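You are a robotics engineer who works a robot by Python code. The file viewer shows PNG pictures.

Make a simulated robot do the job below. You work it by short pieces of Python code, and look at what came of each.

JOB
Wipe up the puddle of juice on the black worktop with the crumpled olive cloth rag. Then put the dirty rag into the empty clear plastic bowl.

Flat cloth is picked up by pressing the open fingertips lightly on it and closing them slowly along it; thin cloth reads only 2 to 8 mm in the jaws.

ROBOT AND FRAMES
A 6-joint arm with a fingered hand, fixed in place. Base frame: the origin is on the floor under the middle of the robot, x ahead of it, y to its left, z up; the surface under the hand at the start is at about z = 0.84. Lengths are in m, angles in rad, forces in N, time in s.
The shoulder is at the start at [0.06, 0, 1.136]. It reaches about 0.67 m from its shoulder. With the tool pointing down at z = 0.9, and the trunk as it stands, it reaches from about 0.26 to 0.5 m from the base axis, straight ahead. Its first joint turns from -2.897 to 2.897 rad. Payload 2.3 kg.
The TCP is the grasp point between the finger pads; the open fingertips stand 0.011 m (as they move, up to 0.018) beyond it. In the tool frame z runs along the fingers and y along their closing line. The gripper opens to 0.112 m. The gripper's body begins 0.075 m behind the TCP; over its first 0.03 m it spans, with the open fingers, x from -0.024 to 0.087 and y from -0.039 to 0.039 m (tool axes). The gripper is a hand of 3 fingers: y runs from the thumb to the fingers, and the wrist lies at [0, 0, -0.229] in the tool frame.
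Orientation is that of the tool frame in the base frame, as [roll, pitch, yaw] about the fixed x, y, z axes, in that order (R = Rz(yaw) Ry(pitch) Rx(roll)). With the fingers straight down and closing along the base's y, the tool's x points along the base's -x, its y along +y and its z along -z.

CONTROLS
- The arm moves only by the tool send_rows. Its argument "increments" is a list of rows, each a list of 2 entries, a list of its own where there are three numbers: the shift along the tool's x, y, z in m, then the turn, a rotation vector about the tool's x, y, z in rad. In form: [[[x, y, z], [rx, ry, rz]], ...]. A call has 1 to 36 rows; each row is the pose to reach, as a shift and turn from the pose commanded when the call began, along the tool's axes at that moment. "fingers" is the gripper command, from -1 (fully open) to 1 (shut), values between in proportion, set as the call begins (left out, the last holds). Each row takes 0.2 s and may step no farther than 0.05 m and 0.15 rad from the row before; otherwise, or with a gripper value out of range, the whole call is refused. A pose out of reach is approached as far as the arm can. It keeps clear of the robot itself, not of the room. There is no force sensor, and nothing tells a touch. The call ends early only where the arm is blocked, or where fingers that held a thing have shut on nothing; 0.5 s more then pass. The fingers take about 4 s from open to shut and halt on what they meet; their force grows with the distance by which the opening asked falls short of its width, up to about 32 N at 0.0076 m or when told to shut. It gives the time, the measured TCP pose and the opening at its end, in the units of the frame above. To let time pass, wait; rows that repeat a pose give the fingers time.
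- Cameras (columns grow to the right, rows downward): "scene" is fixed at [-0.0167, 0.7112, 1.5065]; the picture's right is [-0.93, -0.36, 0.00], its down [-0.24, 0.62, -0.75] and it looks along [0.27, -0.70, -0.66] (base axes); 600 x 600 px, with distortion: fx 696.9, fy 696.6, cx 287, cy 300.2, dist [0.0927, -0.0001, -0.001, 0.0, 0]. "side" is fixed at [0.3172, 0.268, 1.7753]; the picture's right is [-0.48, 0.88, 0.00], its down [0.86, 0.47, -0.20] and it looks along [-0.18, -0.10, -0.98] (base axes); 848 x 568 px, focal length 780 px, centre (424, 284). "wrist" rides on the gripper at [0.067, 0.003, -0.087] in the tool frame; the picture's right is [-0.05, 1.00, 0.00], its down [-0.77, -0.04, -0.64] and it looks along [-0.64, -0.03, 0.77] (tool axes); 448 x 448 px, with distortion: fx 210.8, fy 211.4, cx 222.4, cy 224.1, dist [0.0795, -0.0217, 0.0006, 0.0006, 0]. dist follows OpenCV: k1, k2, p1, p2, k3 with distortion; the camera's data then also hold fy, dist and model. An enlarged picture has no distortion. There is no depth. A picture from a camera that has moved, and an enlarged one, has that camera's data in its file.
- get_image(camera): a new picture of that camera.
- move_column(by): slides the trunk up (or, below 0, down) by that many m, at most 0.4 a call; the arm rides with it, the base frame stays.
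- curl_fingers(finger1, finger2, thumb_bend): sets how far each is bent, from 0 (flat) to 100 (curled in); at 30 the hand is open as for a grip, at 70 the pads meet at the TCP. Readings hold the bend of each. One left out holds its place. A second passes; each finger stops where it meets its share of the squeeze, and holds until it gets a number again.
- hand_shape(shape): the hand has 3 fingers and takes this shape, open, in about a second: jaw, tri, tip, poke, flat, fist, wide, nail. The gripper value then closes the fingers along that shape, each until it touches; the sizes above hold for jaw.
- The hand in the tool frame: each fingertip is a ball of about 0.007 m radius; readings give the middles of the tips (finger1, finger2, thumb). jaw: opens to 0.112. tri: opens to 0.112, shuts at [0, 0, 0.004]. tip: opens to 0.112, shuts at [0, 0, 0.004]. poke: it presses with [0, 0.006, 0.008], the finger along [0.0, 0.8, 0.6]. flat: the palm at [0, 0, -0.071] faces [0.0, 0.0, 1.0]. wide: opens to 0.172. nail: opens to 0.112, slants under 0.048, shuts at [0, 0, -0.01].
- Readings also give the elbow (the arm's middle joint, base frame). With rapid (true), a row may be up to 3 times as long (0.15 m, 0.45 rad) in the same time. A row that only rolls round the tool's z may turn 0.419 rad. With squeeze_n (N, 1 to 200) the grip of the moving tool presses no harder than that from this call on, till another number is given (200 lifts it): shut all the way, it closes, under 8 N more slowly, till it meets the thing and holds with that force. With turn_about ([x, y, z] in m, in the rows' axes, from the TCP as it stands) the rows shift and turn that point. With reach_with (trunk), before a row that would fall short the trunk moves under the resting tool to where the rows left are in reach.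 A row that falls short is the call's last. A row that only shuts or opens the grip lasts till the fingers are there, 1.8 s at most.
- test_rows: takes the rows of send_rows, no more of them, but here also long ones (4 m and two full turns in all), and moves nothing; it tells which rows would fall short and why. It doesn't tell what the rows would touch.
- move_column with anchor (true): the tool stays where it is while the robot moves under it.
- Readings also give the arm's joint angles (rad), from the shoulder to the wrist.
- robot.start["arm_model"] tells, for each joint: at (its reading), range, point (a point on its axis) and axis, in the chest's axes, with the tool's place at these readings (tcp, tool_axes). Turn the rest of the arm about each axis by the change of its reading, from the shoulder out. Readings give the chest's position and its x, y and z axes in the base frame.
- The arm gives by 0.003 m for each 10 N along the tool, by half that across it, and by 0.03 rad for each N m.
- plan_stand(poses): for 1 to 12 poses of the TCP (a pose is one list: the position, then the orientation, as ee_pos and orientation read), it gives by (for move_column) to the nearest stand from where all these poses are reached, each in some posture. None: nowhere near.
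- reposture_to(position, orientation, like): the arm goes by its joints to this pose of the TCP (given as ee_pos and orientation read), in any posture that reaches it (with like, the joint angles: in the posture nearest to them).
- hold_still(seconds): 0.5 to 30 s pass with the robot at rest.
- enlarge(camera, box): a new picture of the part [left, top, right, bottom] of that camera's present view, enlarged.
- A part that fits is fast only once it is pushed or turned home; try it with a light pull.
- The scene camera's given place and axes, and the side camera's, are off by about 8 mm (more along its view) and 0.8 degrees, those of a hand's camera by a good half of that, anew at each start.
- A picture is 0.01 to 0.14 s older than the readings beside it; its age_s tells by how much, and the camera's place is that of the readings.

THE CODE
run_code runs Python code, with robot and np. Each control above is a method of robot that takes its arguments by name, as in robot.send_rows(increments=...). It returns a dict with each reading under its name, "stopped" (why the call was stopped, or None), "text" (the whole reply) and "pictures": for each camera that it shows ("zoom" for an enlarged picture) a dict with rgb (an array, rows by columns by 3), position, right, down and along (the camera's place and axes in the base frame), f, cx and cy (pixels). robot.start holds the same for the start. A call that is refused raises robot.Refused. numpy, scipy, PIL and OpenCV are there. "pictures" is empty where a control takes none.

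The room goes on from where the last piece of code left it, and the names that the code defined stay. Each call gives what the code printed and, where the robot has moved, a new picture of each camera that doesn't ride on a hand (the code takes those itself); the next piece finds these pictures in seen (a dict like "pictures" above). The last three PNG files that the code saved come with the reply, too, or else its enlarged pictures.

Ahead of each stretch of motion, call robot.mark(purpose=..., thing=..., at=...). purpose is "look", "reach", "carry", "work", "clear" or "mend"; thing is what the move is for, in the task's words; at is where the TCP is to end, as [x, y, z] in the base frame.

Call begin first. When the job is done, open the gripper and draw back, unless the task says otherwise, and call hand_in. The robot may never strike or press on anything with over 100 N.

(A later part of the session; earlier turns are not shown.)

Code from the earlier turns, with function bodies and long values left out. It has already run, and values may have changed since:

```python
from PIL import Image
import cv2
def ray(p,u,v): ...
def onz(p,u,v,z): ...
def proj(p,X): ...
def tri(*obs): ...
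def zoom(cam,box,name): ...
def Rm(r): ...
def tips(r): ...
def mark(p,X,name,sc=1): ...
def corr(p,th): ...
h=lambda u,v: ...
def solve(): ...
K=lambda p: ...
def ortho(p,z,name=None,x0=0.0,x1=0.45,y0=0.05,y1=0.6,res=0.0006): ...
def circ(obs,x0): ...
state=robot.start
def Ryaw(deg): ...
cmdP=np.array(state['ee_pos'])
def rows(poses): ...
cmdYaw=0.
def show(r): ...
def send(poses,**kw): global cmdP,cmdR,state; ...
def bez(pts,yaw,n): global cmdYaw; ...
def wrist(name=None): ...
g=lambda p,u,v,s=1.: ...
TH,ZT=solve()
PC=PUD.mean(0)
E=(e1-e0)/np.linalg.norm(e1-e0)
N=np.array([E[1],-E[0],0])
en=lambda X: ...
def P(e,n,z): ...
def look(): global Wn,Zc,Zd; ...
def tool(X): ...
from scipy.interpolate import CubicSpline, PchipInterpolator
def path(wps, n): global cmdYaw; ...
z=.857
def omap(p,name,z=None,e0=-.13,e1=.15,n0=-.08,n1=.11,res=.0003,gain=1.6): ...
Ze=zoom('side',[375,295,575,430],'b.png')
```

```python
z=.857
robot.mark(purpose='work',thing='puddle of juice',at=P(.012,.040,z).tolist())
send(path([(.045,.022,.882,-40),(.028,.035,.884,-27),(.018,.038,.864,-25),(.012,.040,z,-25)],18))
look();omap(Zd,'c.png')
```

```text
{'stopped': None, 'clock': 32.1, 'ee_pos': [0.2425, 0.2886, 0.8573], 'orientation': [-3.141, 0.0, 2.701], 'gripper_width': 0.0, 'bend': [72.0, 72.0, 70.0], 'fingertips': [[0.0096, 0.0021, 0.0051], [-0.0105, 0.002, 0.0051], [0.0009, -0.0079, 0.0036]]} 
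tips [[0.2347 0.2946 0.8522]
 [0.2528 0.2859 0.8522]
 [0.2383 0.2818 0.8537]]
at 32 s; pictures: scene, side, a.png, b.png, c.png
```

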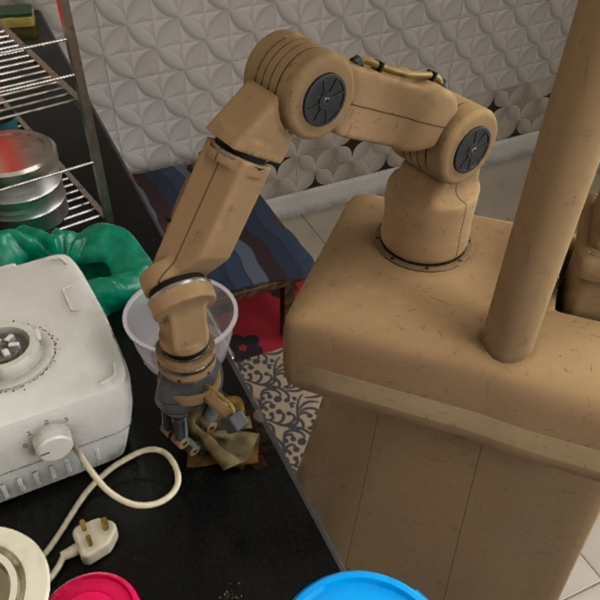

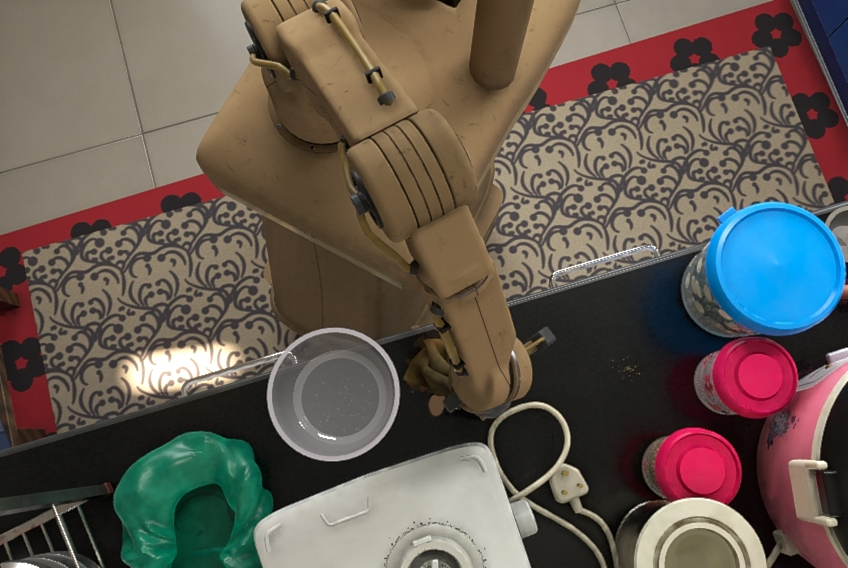

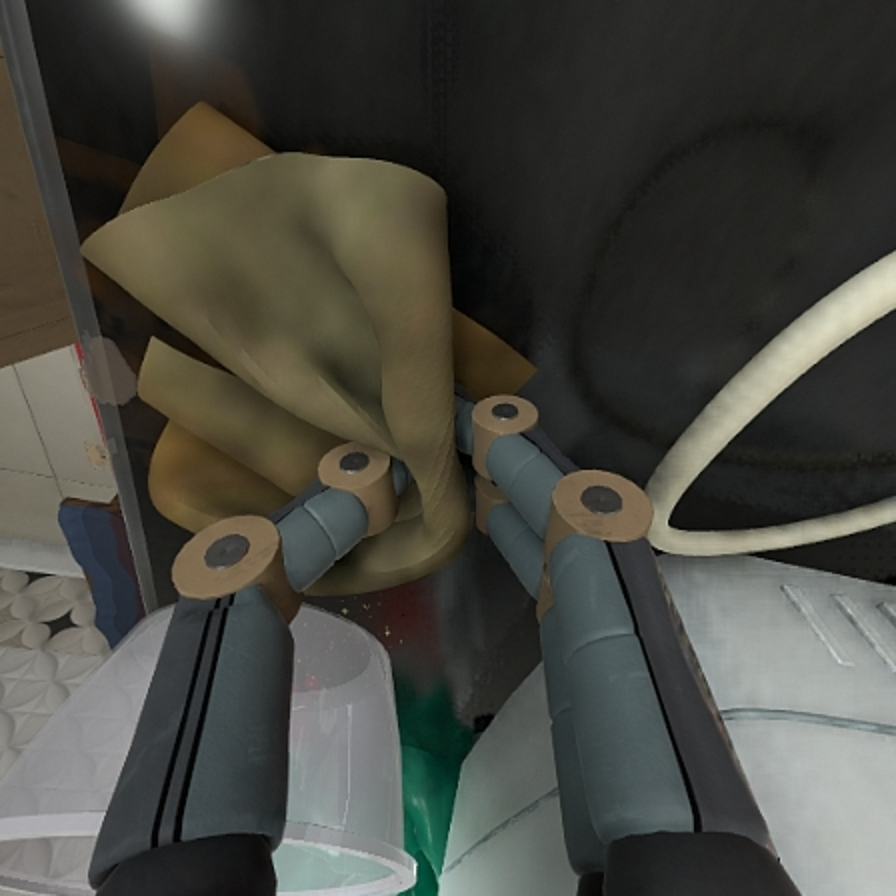

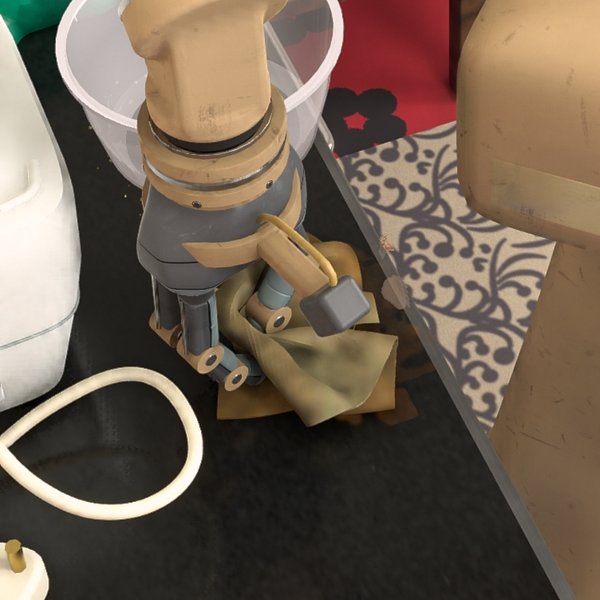

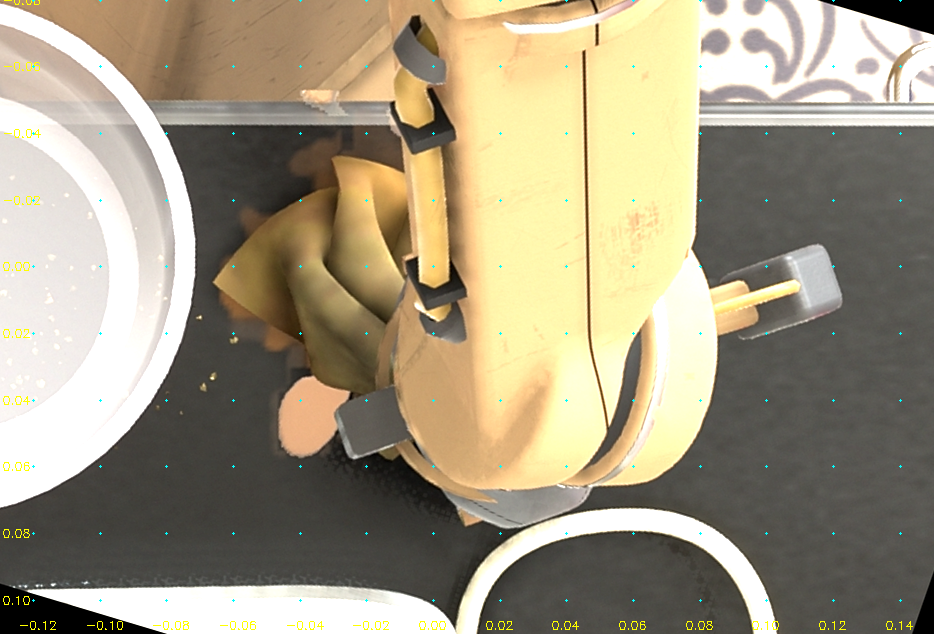

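```python
z=.8565
robot.mark(purpose='work',thing='puddle of juice',at=P(-.04,.044,z).tolist())
send(path([(0,.042,.870,-32),(-.028,.044,.870,-50),(-.038,.044,.861,-55),(-.04,.044,z,-55)],14))
look();omap(Zd,'c.png')
```

```text
{'stopped': None, 'clock': 35.2, 'ee_pos': [0.2834, 0.2543, 0.8558], 'orientation': [3.14, 0.0, 2.179], 'gripper_width': 0.0, 'bend': [72.0, 72.0, 70.0], 'fingertips': [[0.01, 0.0015, 0.0052], [-0.0105, 0.002, 0.0051], [0.0009, -0.0079, 0.0036]]} 
tips [[0.2789 0.2634 0.8506]
 [0.291  0.2468 0.8507]
 [0.2764 0.2505 0.8522]]
at 35 s; pictures: scene, side, a.png, b.png, c.png
```

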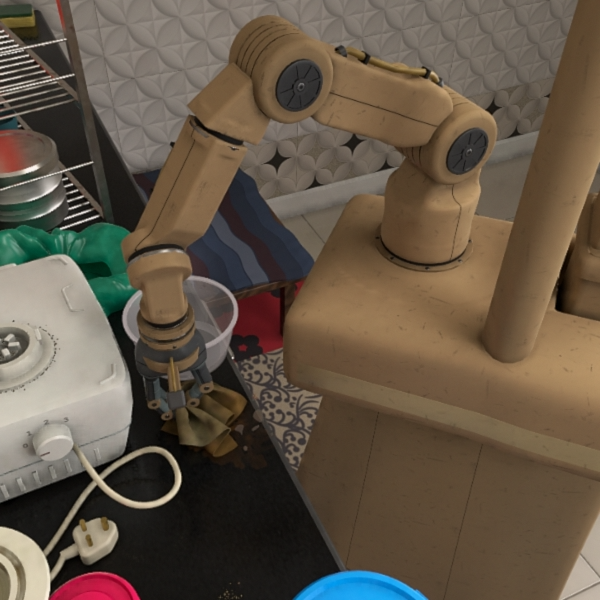

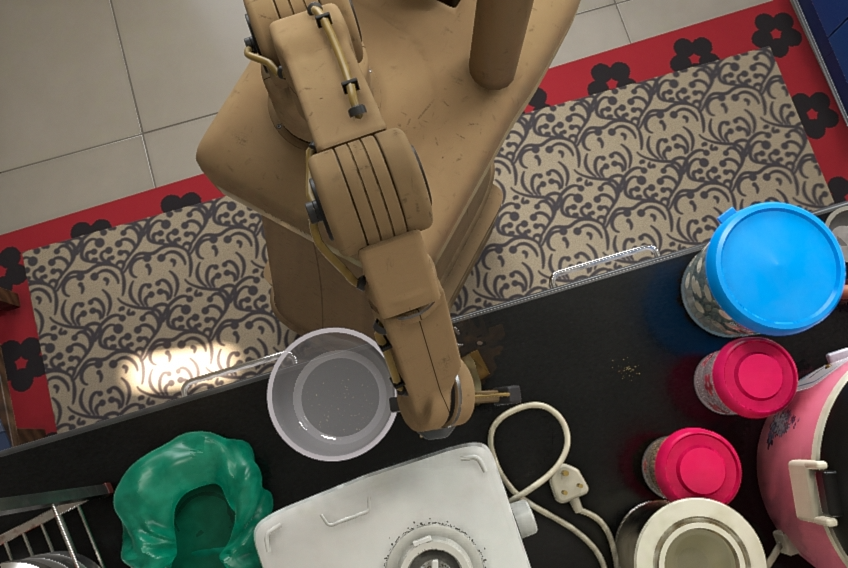

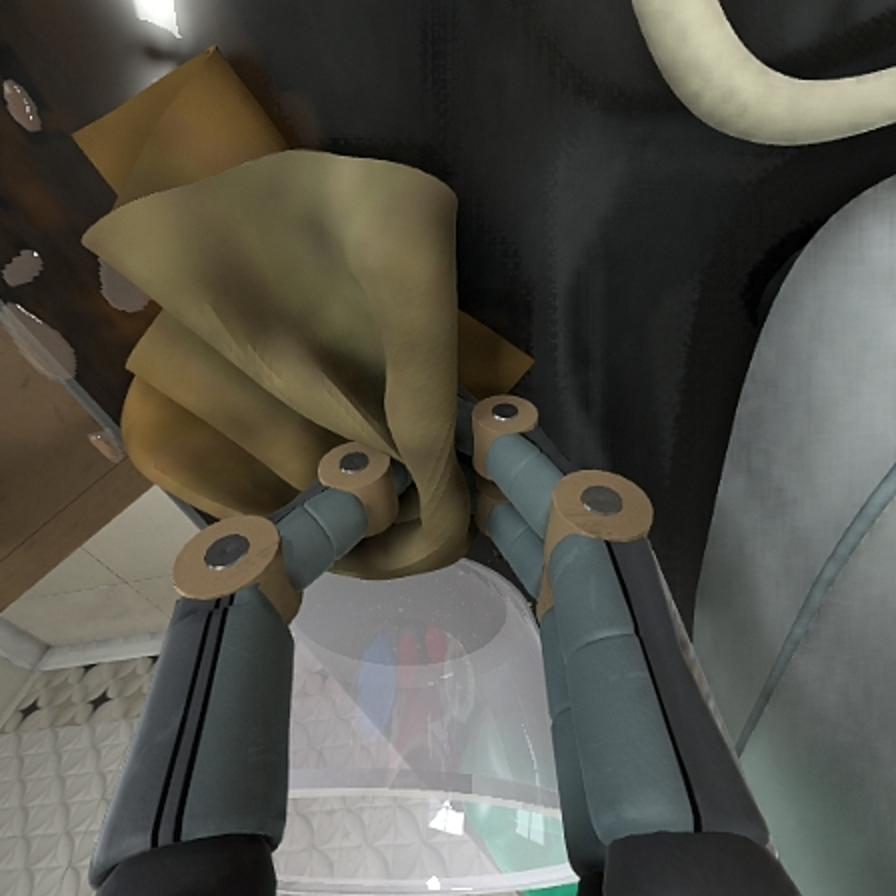

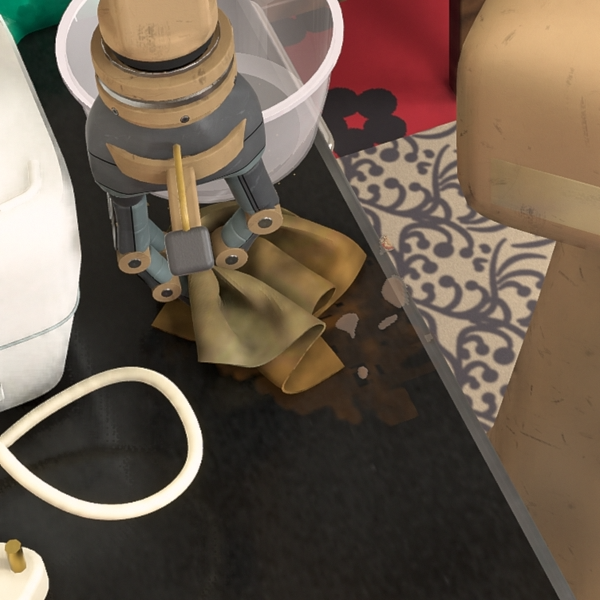

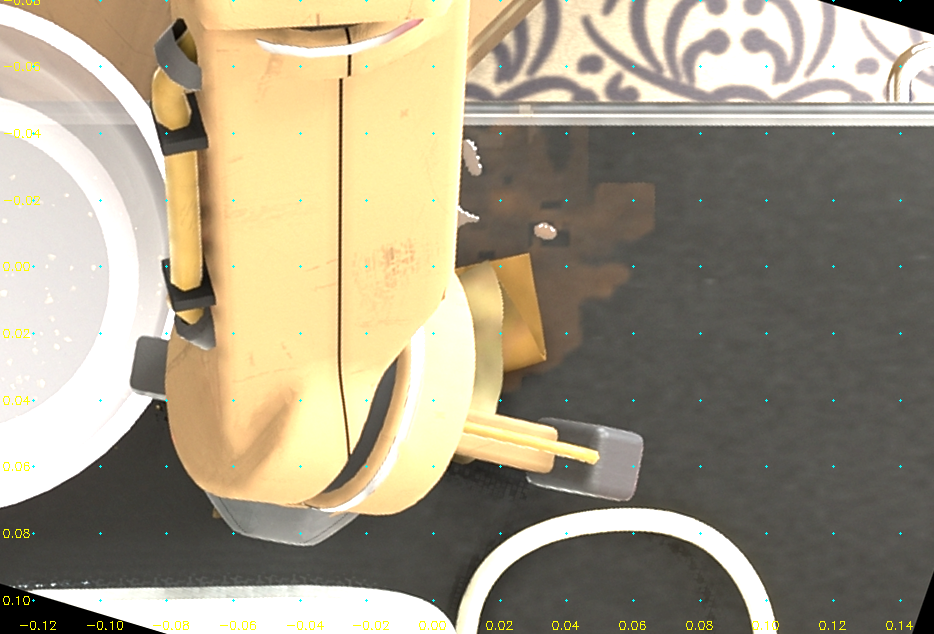

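```python
z=.8565
robot.mark(purpose='work',thing='puddle of juice',at=P(.10,.0,z).tolist())
send(path([(-.02,.042,z,-50),(.01,.035,z,-45),(.05,.022,z,-45),(.085,.012,z,-45),(.10,.0,z,-45)],26))
look();omap(Zd,'c.png')
```

```text
{'stopped': None, 'clock': 40.7, 'ee_pos': [0.1528, 0.3209, 0.8568], 'orientation': [3.139, 0.003, 2.353], 'gripper_width': 0.0, 'bend': [72.0, 72.0, 70.0], 'fingertips': [[0.01, 0.0015, 0.0052], [-0.0105, 0.002, 0.0051], [0.0009, -0.0079, 0.0036]]} 
tips [[0.1468 0.329  0.8516]
 [0.1616 0.3149 0.8517]
 [0.1466 0.316  0.8532]]
at 41 s; pictures: scene, side, a.png, b.png, c.png
```

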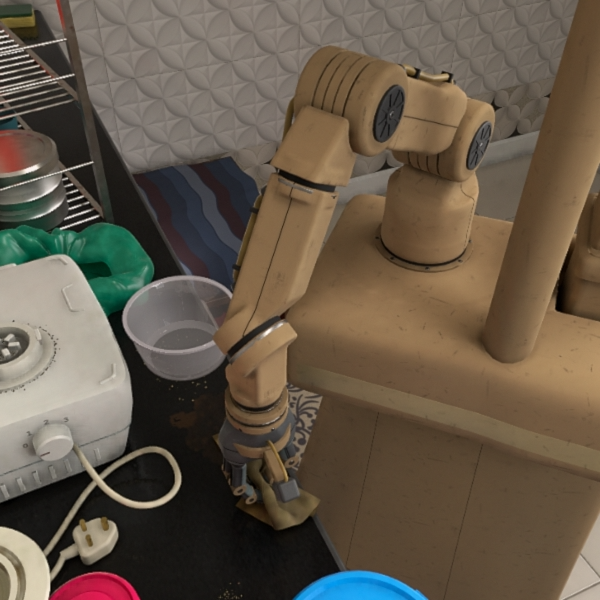

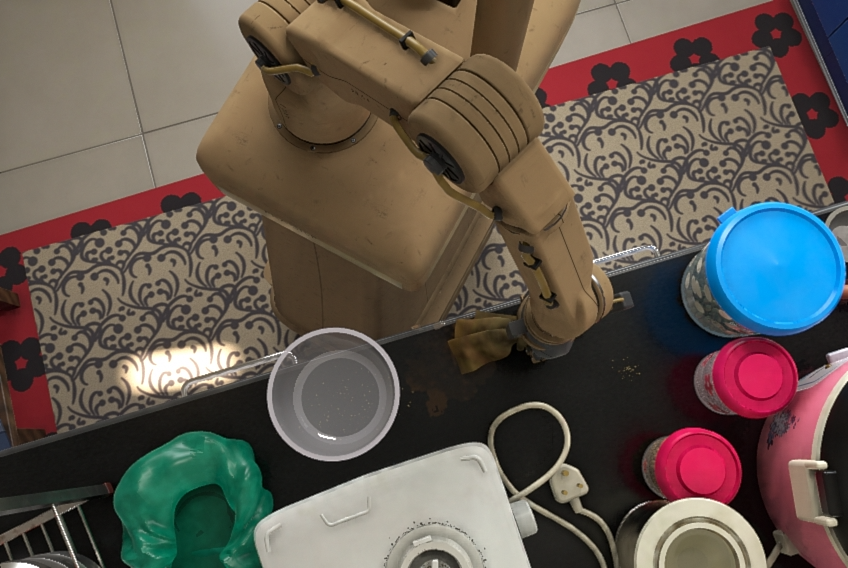

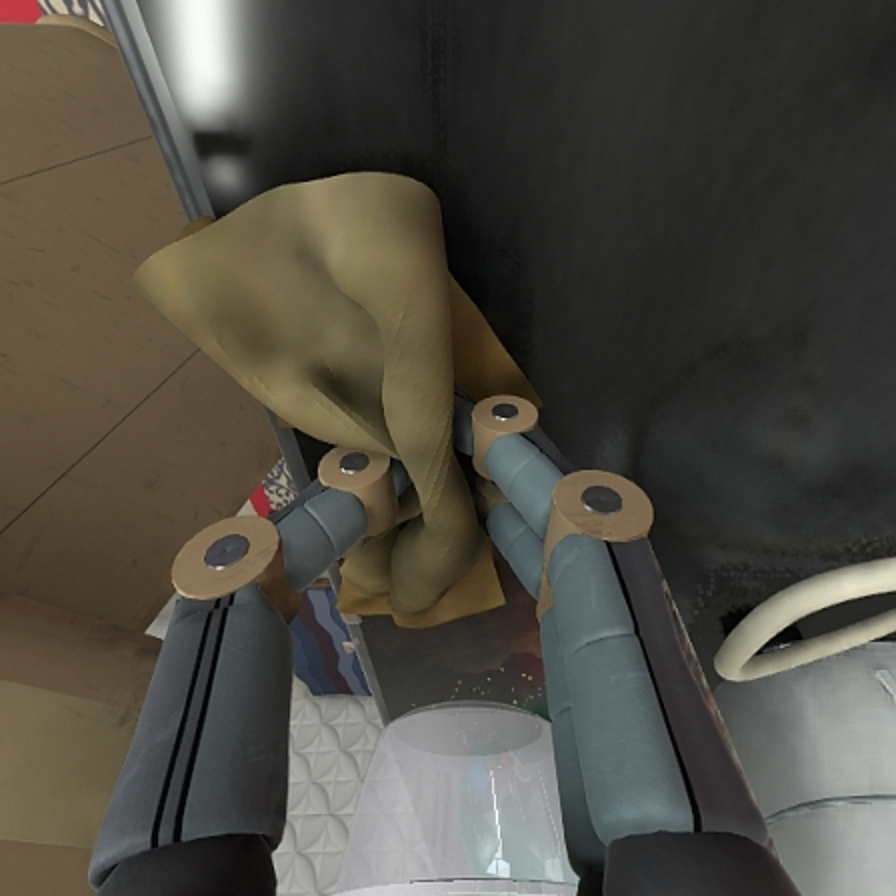

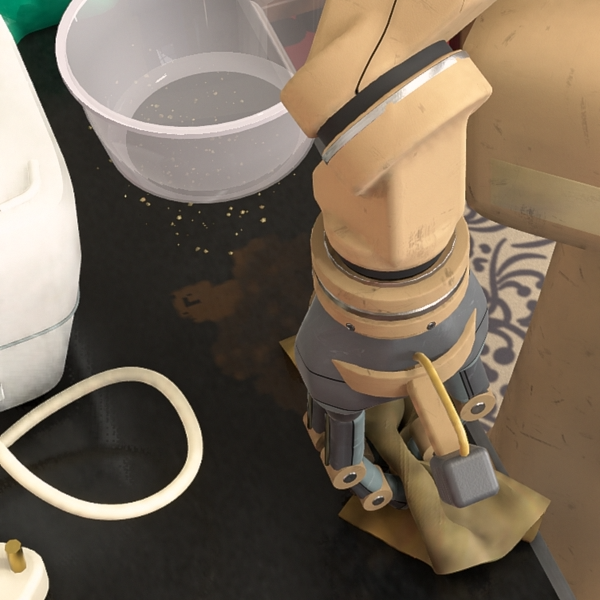

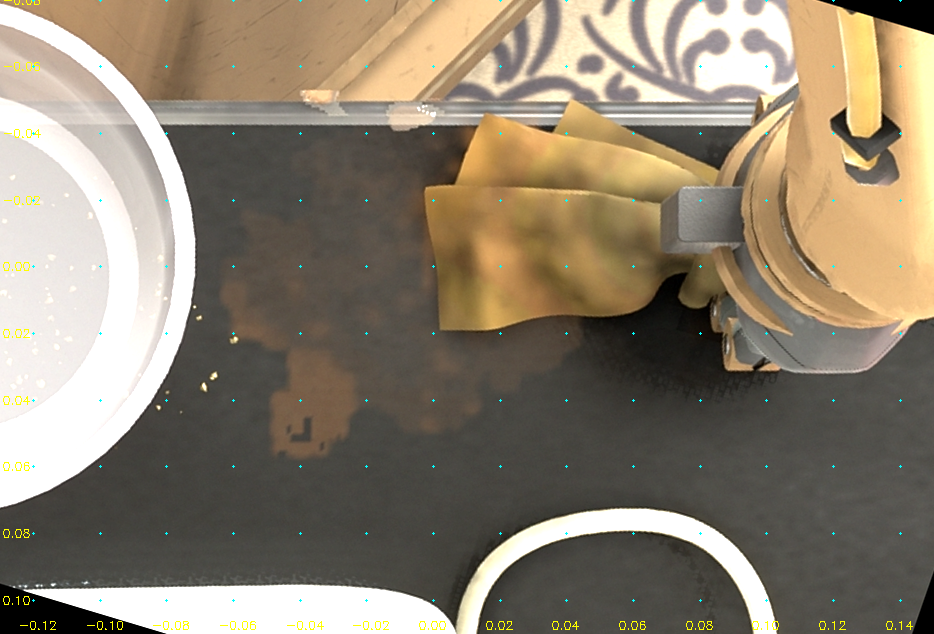

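```python
z=.8565
robot.mark(purpose='work',thing='puddle of juice',at=P(0,-.025,z).tolist())
send(path([(.08,-.016,z,-48),(.045,-.025,z,-53),(.0,-.025,z,-55)],20))
look();omap(Zd,'c.png')
```

```text
{'stopped': None, 'clock': 45.0, 'ee_pos': [0.206, 0.2333, 0.8569], 'orientation': [-3.141, 0.004, 2.178], 'gripper_width': 0.0, 'bend': [72.0, 72.0, 70.0], 'fingertips': [[0.01, 0.0015, 0.0052], [-0.0105, 0.002, 0.0051], [0.0009, -0.0079, 0.0036]]} 
tips [[0.2015 0.2423 0.8517]
 [0.2136 0.2258 0.8518]
 [0.199  0.2295 0.8533]]
at 45 s; pictures: scene, side, a.png, b.png, c.png
```

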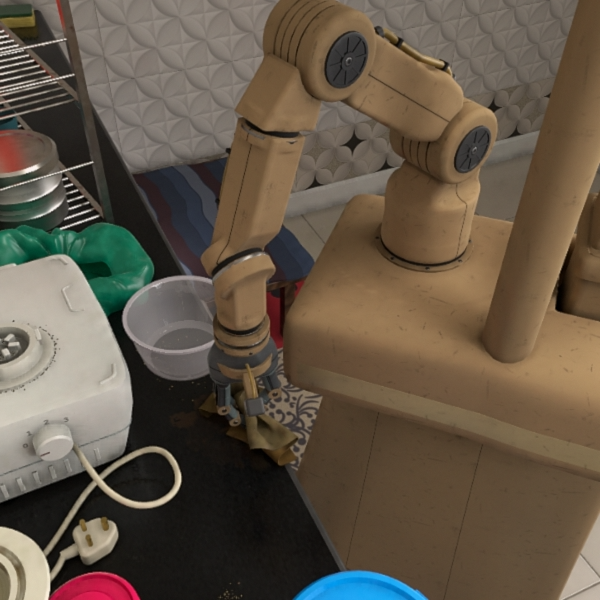

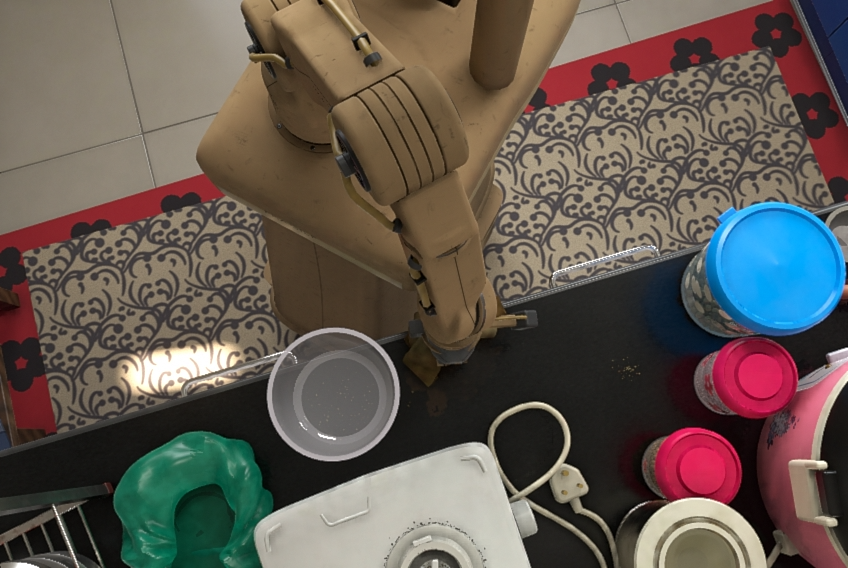

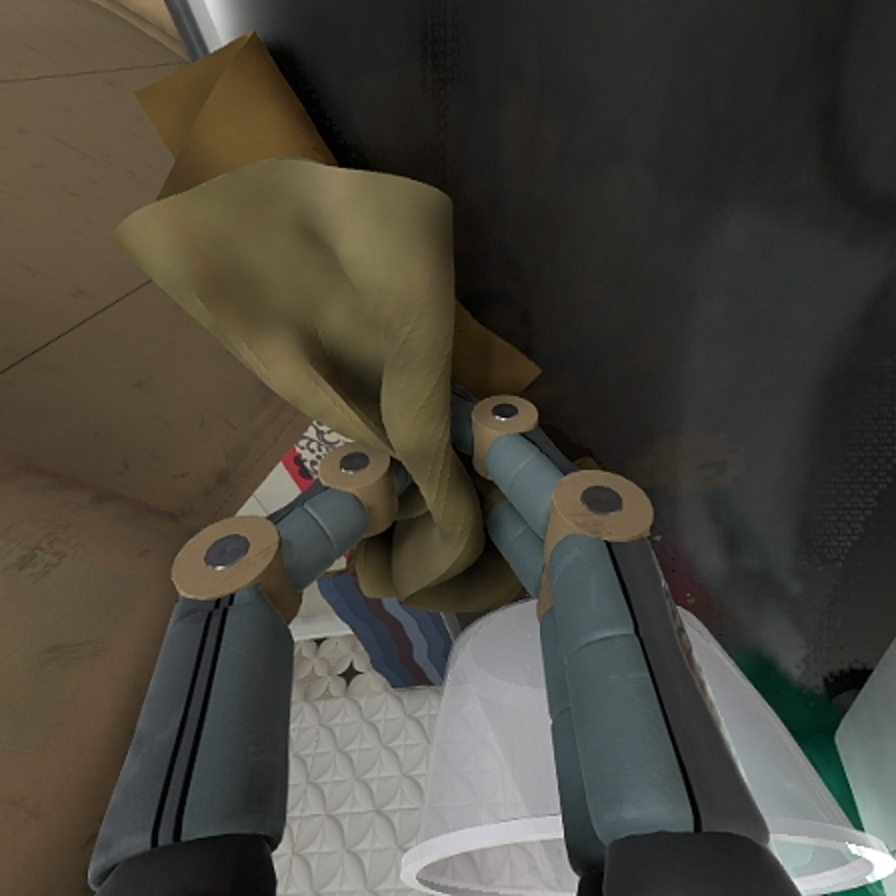

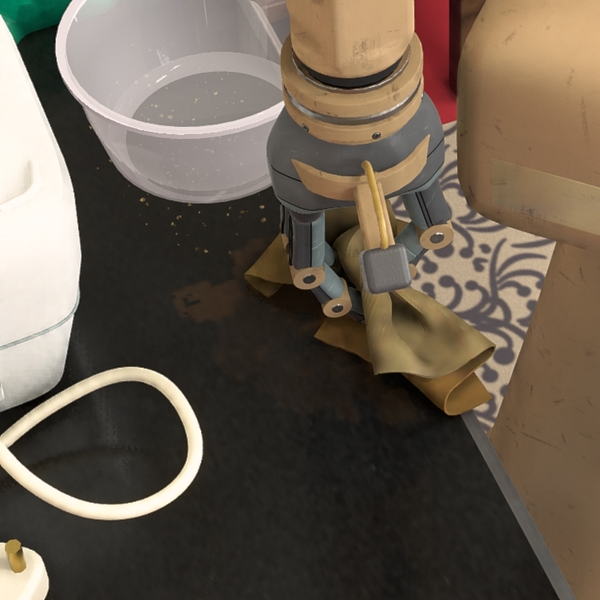

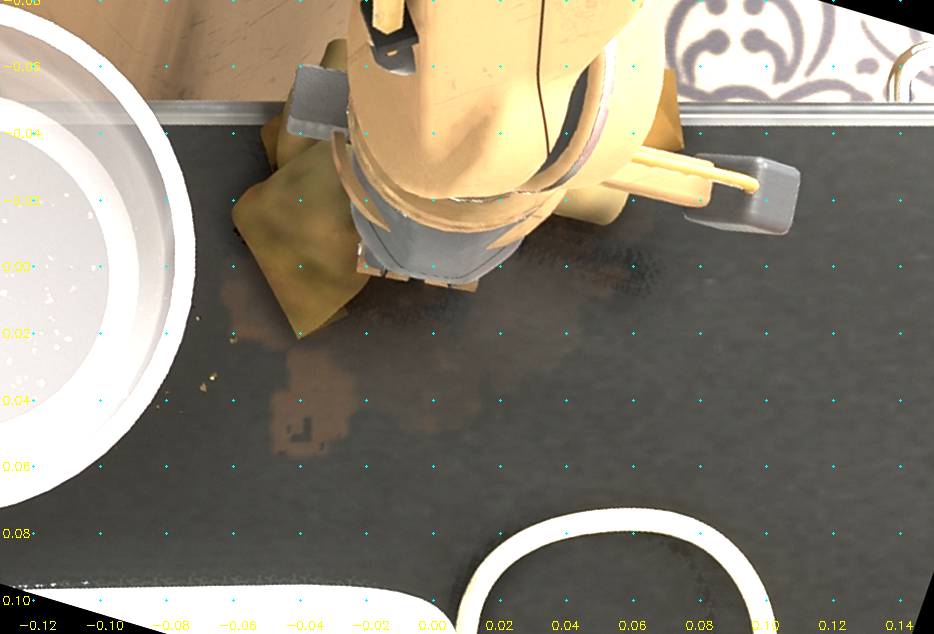

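```python
z=.8565
robot.mark(purpose='work',thing='puddle of juice',at=P(.095,.012,z).tolist())
send(path([(-.016,-.02,z,-55),(-.023,.008,z,-52),(-.028,.034,z,-48),(-.018,.046,z,-45),(.01,.037,z,-45),(.05,.022,z,-45),(.095,.012,z,-45)],36))
look();omap(Zd,'c.png')
```

```text
{'stopped': None, 'clock': 52.7, 'ee_pos': [0.1654, 0.326, 0.8565], 'orientation': [-3.139, -0.002, 2.356], 'gripper_width': 0.0, 'bend': [72.0, 72.0, 70.0], 'fingertips': [[0.01, 0.0015, 0.0052], [-0.0105, 0.002, 0.0051], [0.0009, -0.0079, 0.0036]]} 
tips [[0.1594 0.3341 0.8513]
 [0.1742 0.32   0.8514]
 [0.1592 0.321  0.8529]]
at 53 s; pictures: scene, side, a.png, b.png, c.png
```

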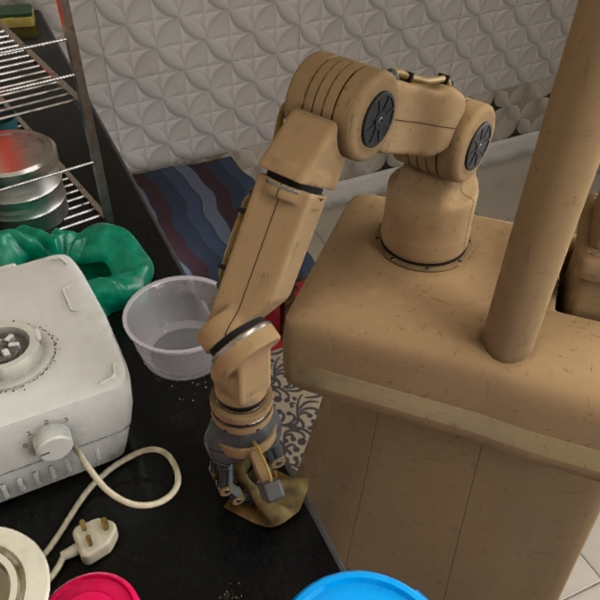

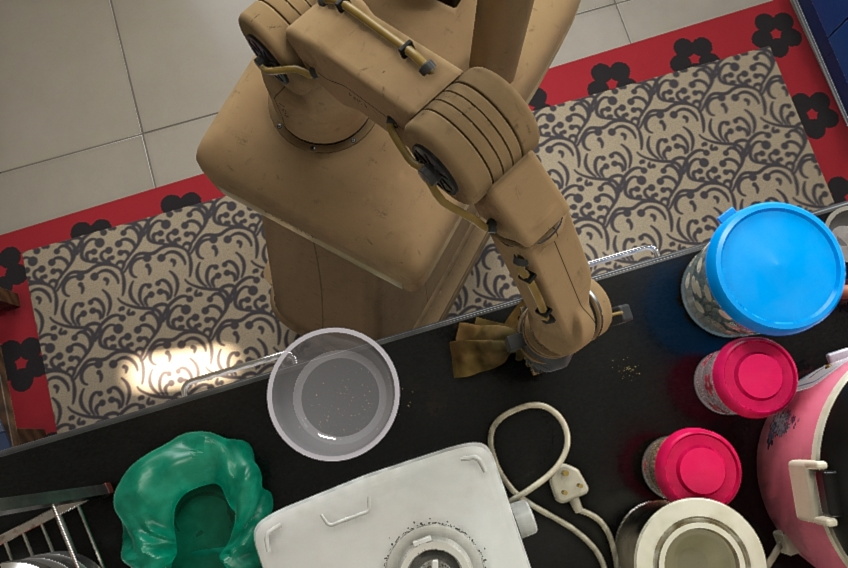

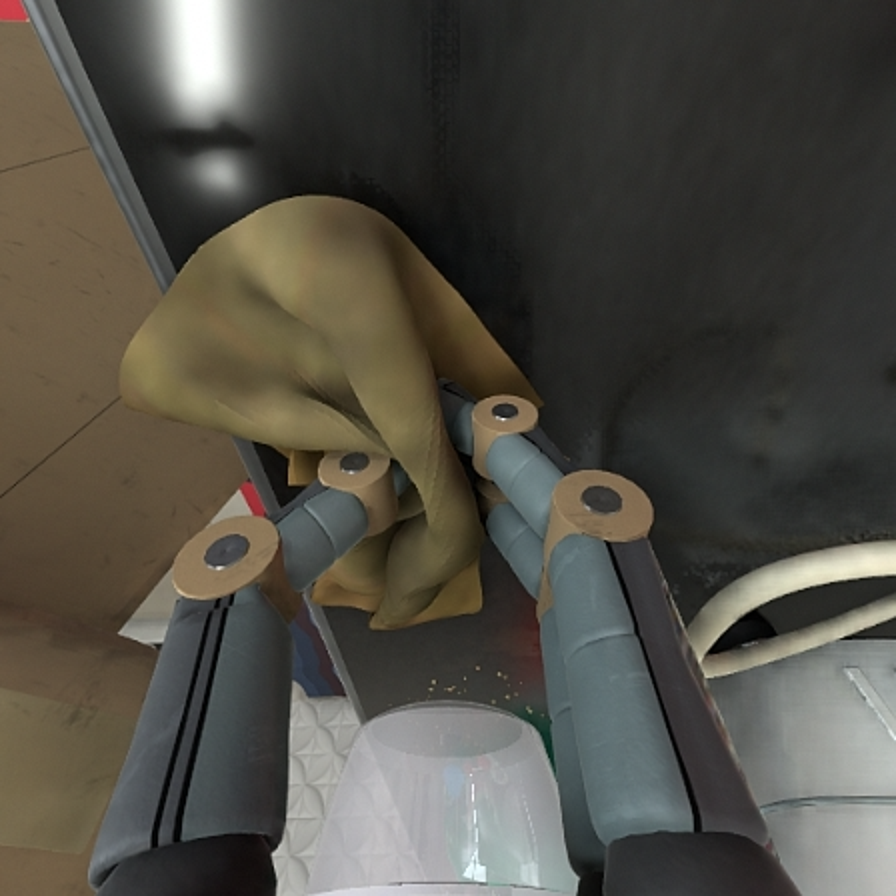

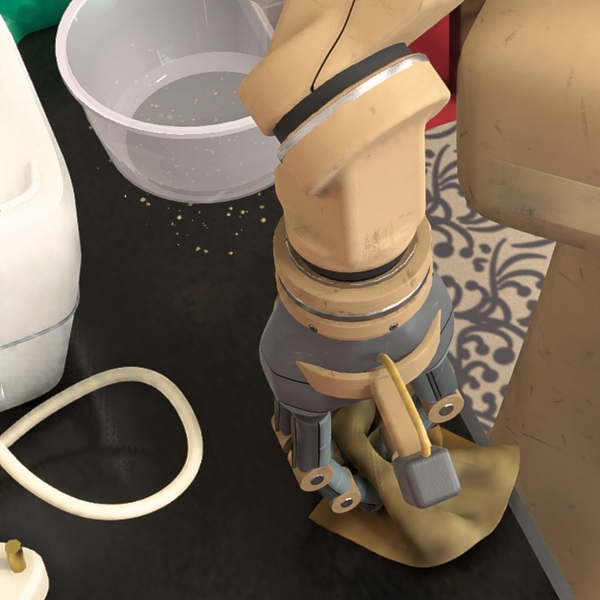

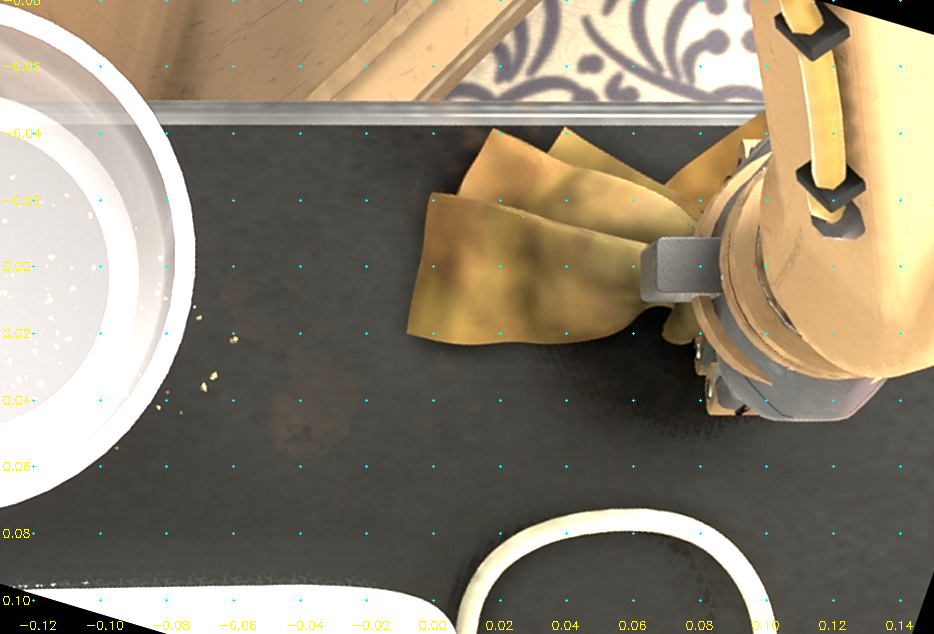

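```python
robot.mark(purpose='carry',thing='dirty rag',at=P(-.125,.012,1.03).tolist())
send(bez([P(.07,.012,.97),P(.04,.012,1.05),P(-.125,.012,1.03)],-45,18))
Wn=wrist('a.png');Zc=zoom('scene',[60,170,300,410],'b.png');Zd=zoom('side',[240,260,620,515],'c.png');Zc['cam']=1;Zd['cam']=0
```

```text
{'stopped': None, 'clock': 57.1, 'ee_pos': [0.3222, 0.1727, 1.0293], 'orientation': [3.141, -0.005, 2.354], 'gripper_width': 0.0, 'bend': [72.0, 72.0, 70.0], 'fingertips': [[0.01, 0.0015, 0.0052], [-0.0105, 0.002, 0.0051], [0.0009, -0.0079, 0.0036]]} 
tips [[0.3162 0.1809 1.0242]
 [0.331  0.1667 1.0241]
 [0.316  0.1678 1.0257]]
at 58 s; pictures: scene, side, a.png, b.png, c.png
```

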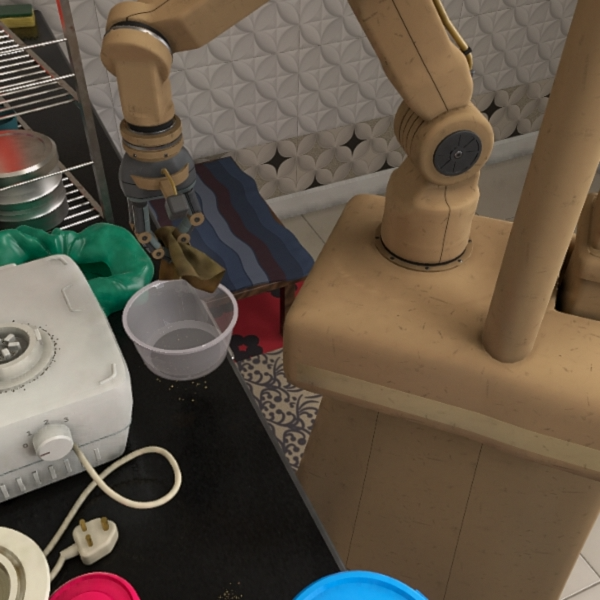

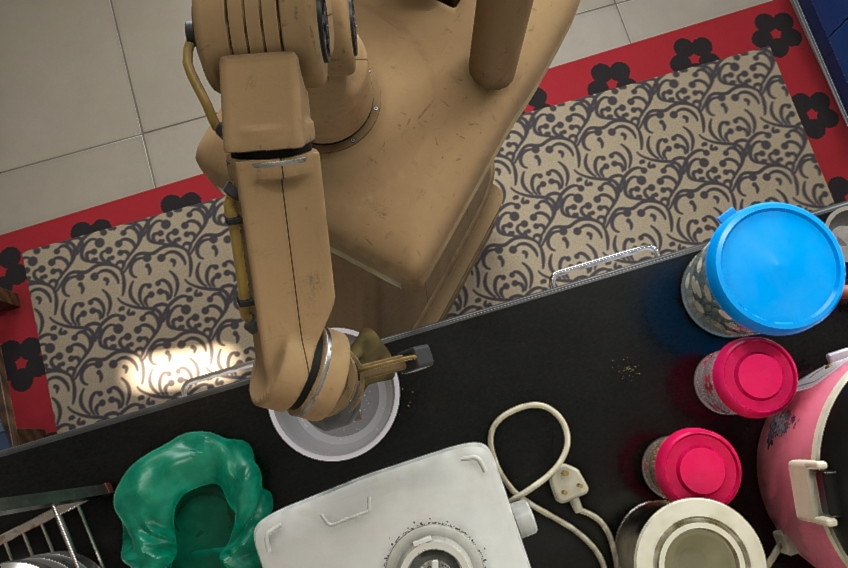

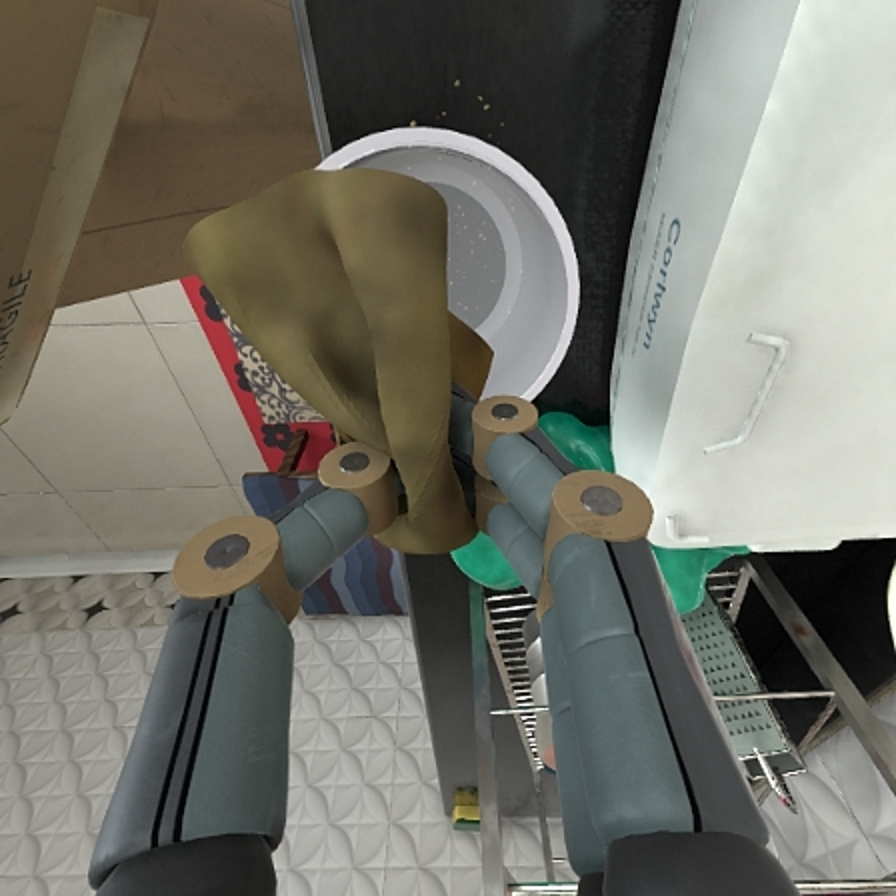

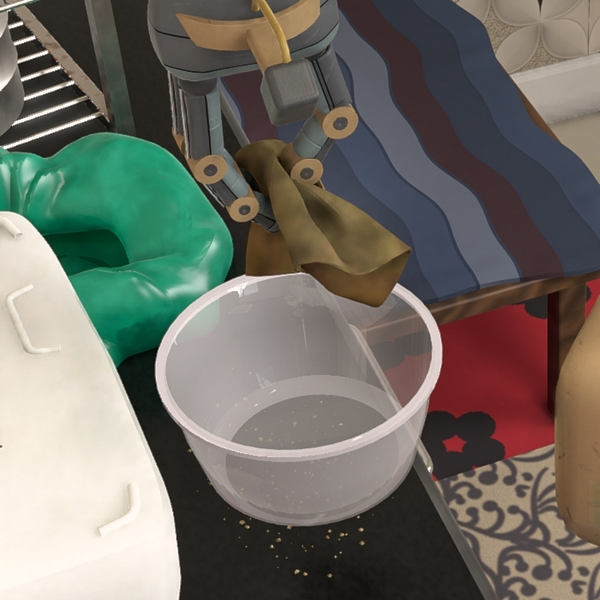

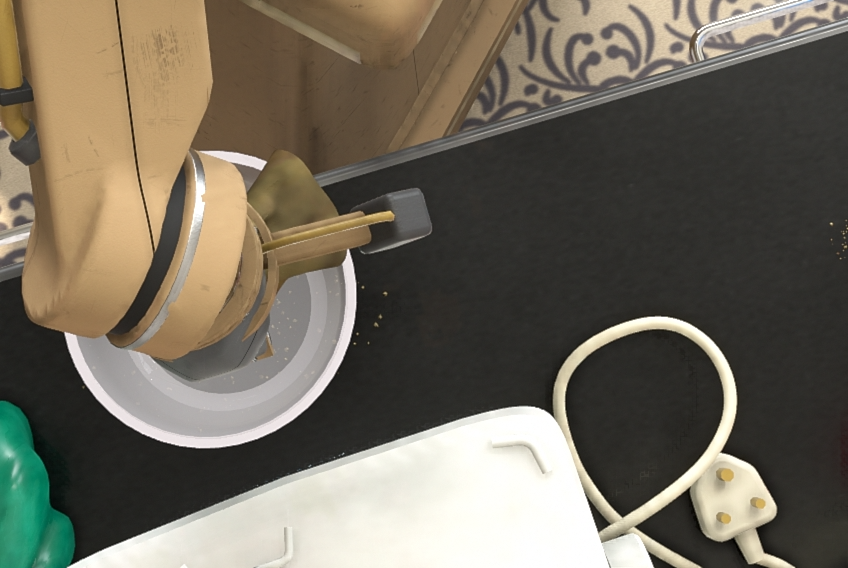

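```python
Zf=zoom('scene',[130,340,350,560],'a.png');Zf['cam']=1;omap(Zf,'a.png',gain=3.5)
X,e=tri((K(Zc),411,251),(K(Wn),92,122),(K(Zd),282,149));print('rear corner',tool(X),e)
X,e=tri((K(Zc),305,268),(K(Wn),221,97),(K(Zd),344,262));print('rear corner2',tool(X),e)
X,e=tri((K(Zc),246,275),(K(Wn),247,176));print('side corner',tool(X),e)
for z in (.99,.98,.97,.96): print(z,tool(onz(K(Zc),378,306,z)))
for z in (1.02,1.0,.98,.96): print('front',z,tool(onz(K(Zc),270,141,z)),tool(onz(K(Wn),215,276,z)))
zoom('scene',[130,200,240,310],'b.png');zoom('side',[240,300,420,470],'c.png');
```

```text
rear corner [ 0.0418 -0.055   0.02  ] [0.0013, 0.0025, 0.002]
rear corner2 [0.0542 0.0004 0.0013] [0.0018, 0.0017, 0.0009]
side corner [0.0097 0.015  0.0338] [0.0005, 0.0005]
0.99 [ 0.0482 -0.0344  0.0395]
0.98 [ 0.0371 -0.0377  0.0495]
0.97 [ 0.026  -0.041   0.0594]
0.96 [ 0.0148 -0.0444  0.0693]
front 1.02 [-0.0531 -0.0183  0.009 ] [-0.0507 -0.0074  0.009 ]
front 1.0 [-0.0809 -0.0247  0.0289] [-0.0776 -0.0098  0.0289]
front 0.98 [-0.1086 -0.0311  0.0487] [-0.1045 -0.0122  0.0488]
front 0.96 [-0.1363 -0.0375  0.0686] [-0.1313 -0.0146  0.0686]
at 58 s; pictures: a.png, b.png, c.png
```

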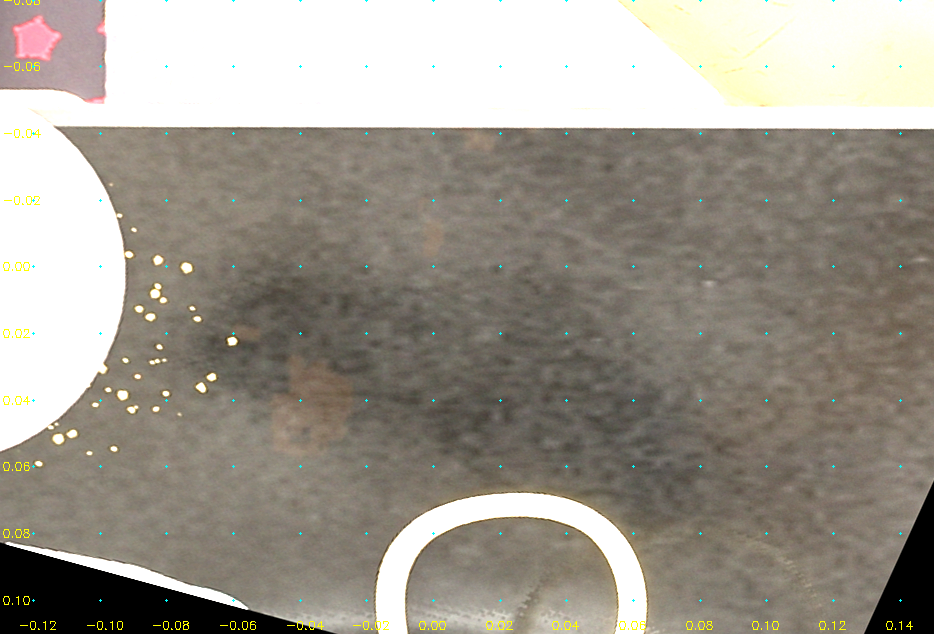

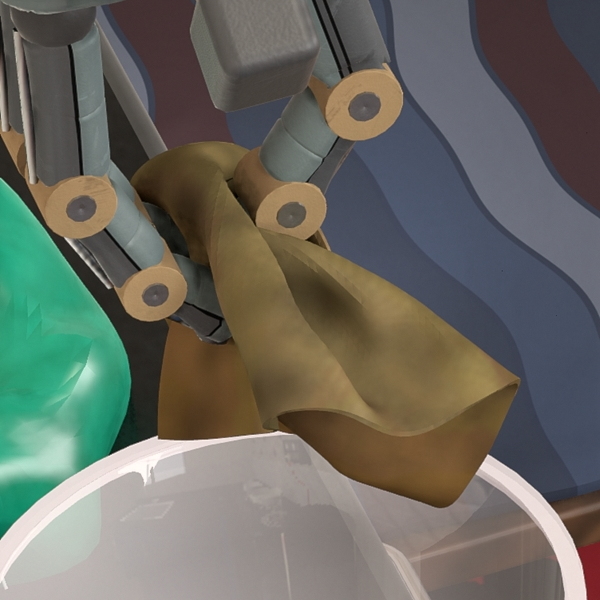

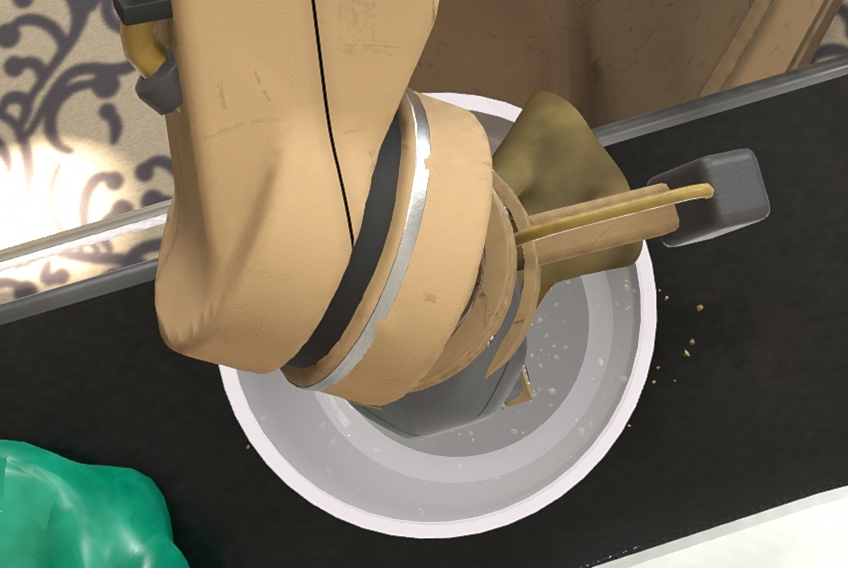

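```python
Zg=zoom('scene',[130,200,240,310],'b.png');Zg['cam']=1
Zh=zoom('side',[240,300,420,470],'c.png');Zh['cam']=0
from matplotlib.path import Path
```

```text
Traceback (most recent call last):
  File "code24", line 4, in <module>
    from matplotlib.path import Path
ModuleNotFoundError: No module named 'matplotlib'
at 58 s; pictures: b.png, c.png
```

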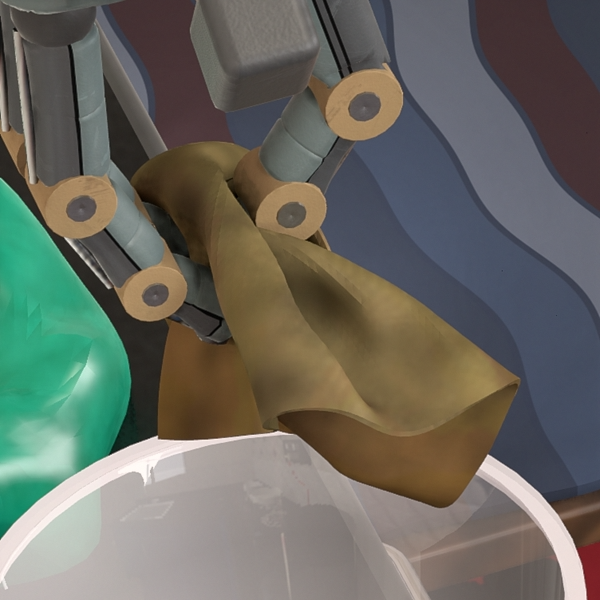

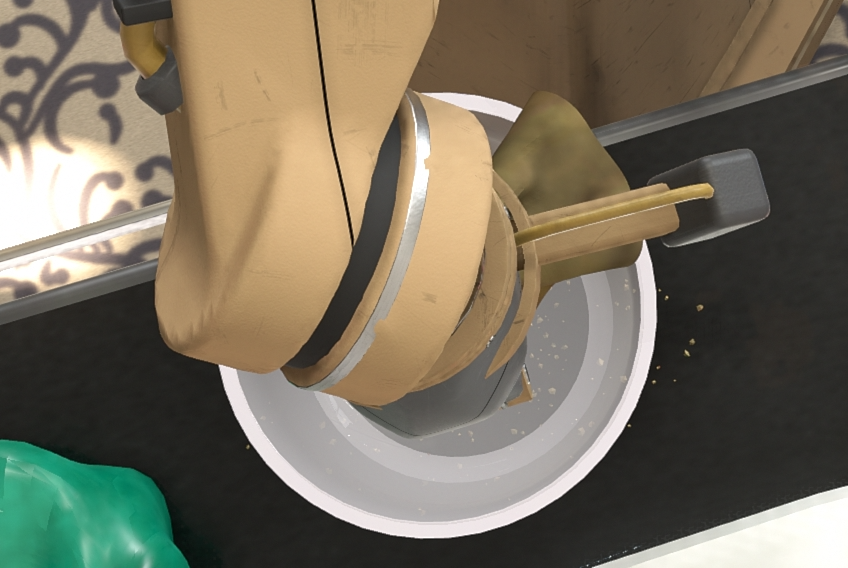

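```python
pg=[(0,0),(400,0),(400,110),(325,190),(330,252),(520,380),(450,508),(370,485),(285,432),(158,440),(162,330),(120,300),(0,160)]
ph=[(165,0),(450,0),(412,90),(480,120),(495,160),(545,92),(580,115),(630,185),(643,265),(545,290),(535,400),(420,437),(300,390),(280,372),(190,358),(155,320)]
pw=np.array([(184,243),(310,170),(430,182),(450,310),(494,350),(485,395),(540,410),(652,500),(800,896),(600,896),(540,600),(478,535),(430,554),(380,540),(295,620),(280,896),(90,896),(175,550),(320,480),(335,428),(250,345)])/2
gx,gy,gz=np.meshgrid(np.arange(-.11,.08,.005),np.arange(-.08,.05,.0025),np.arange(-.02,.11,.005),indexing='ij')
Tt=np.stack([gx,gy,gz],-1).reshape(-1,3);Tt=Tt[np.linalg.norm(Tt,axis=1)<.098]
Xw=np.array(state['ee_pos'])+Tt@Rm(state).T
ok=np.ones(len(Tt),bool)
for p,pl in((Zg,pg),(Zh,ph),(Wn,pw)):
    uv=proj(K(p),Xw);pl=np.array(pl,np.float32)
    ok&=np.array([cv2.pointPolygonTest(pl,(float(u),float(v)),False)>=0 for u,v in uv])
H=Tt[ok]
for zz in np.arange(0,.1,.01):
    s=''
    for xx in np.arange(-.09,.0,.01):
        q=H[(abs(H[:,0]-xx)<.001)&(abs(H[:,2]-zz)<.001)]
        s+=('%4d..%-4d'%(q[:,1].min()*1e3,q[:,1].max()*1e3)) if len(q) else '    --    '
    print('%.2f'%zz,s)
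```

```text
0.00     --        --     -62..-54  -64..-44  -59..-37  -57..-27  -47..20   -37..20   -29..20  
0.01     --        --     -67..-44  -62..-37  -59..-2   -47..15   -37..17   -32..15   -29..15  
0.02     --        --     -64..-37  -59..-2   -47..7    -37..15   -34..12   -32..10   -32..7   
0.03     --     -47..-39  -59..-7   -47..-2   -39..7    -37..10   -37..7    -37..5    -37..7   
0.04     --     -39..-12  -47..-7   -42..-2   -39..7    -39..2    -42..2    -37..5    -44..10  
0.05     --     -24..-12  -44..-7   -42..-2   -44..0    -47..0    -42..5    -47..7    -52..10  
0.06     --        --     -32..-7   -47..-2   -52..0    -47..2    -49..5    -54..2    -59..-19 
0.07     --        --        --     -32..-2   -44..0    -49..2    -57..-4   -62..-22  -64..-27 
0.08     --        --        --        --     -24..2    -39..-12  -47..-27  -52..-32  -54..-37 
0.09     --        --        --        --        --        --        --        --        --
at 58 s; pictures: none, as the robot has not moved
```

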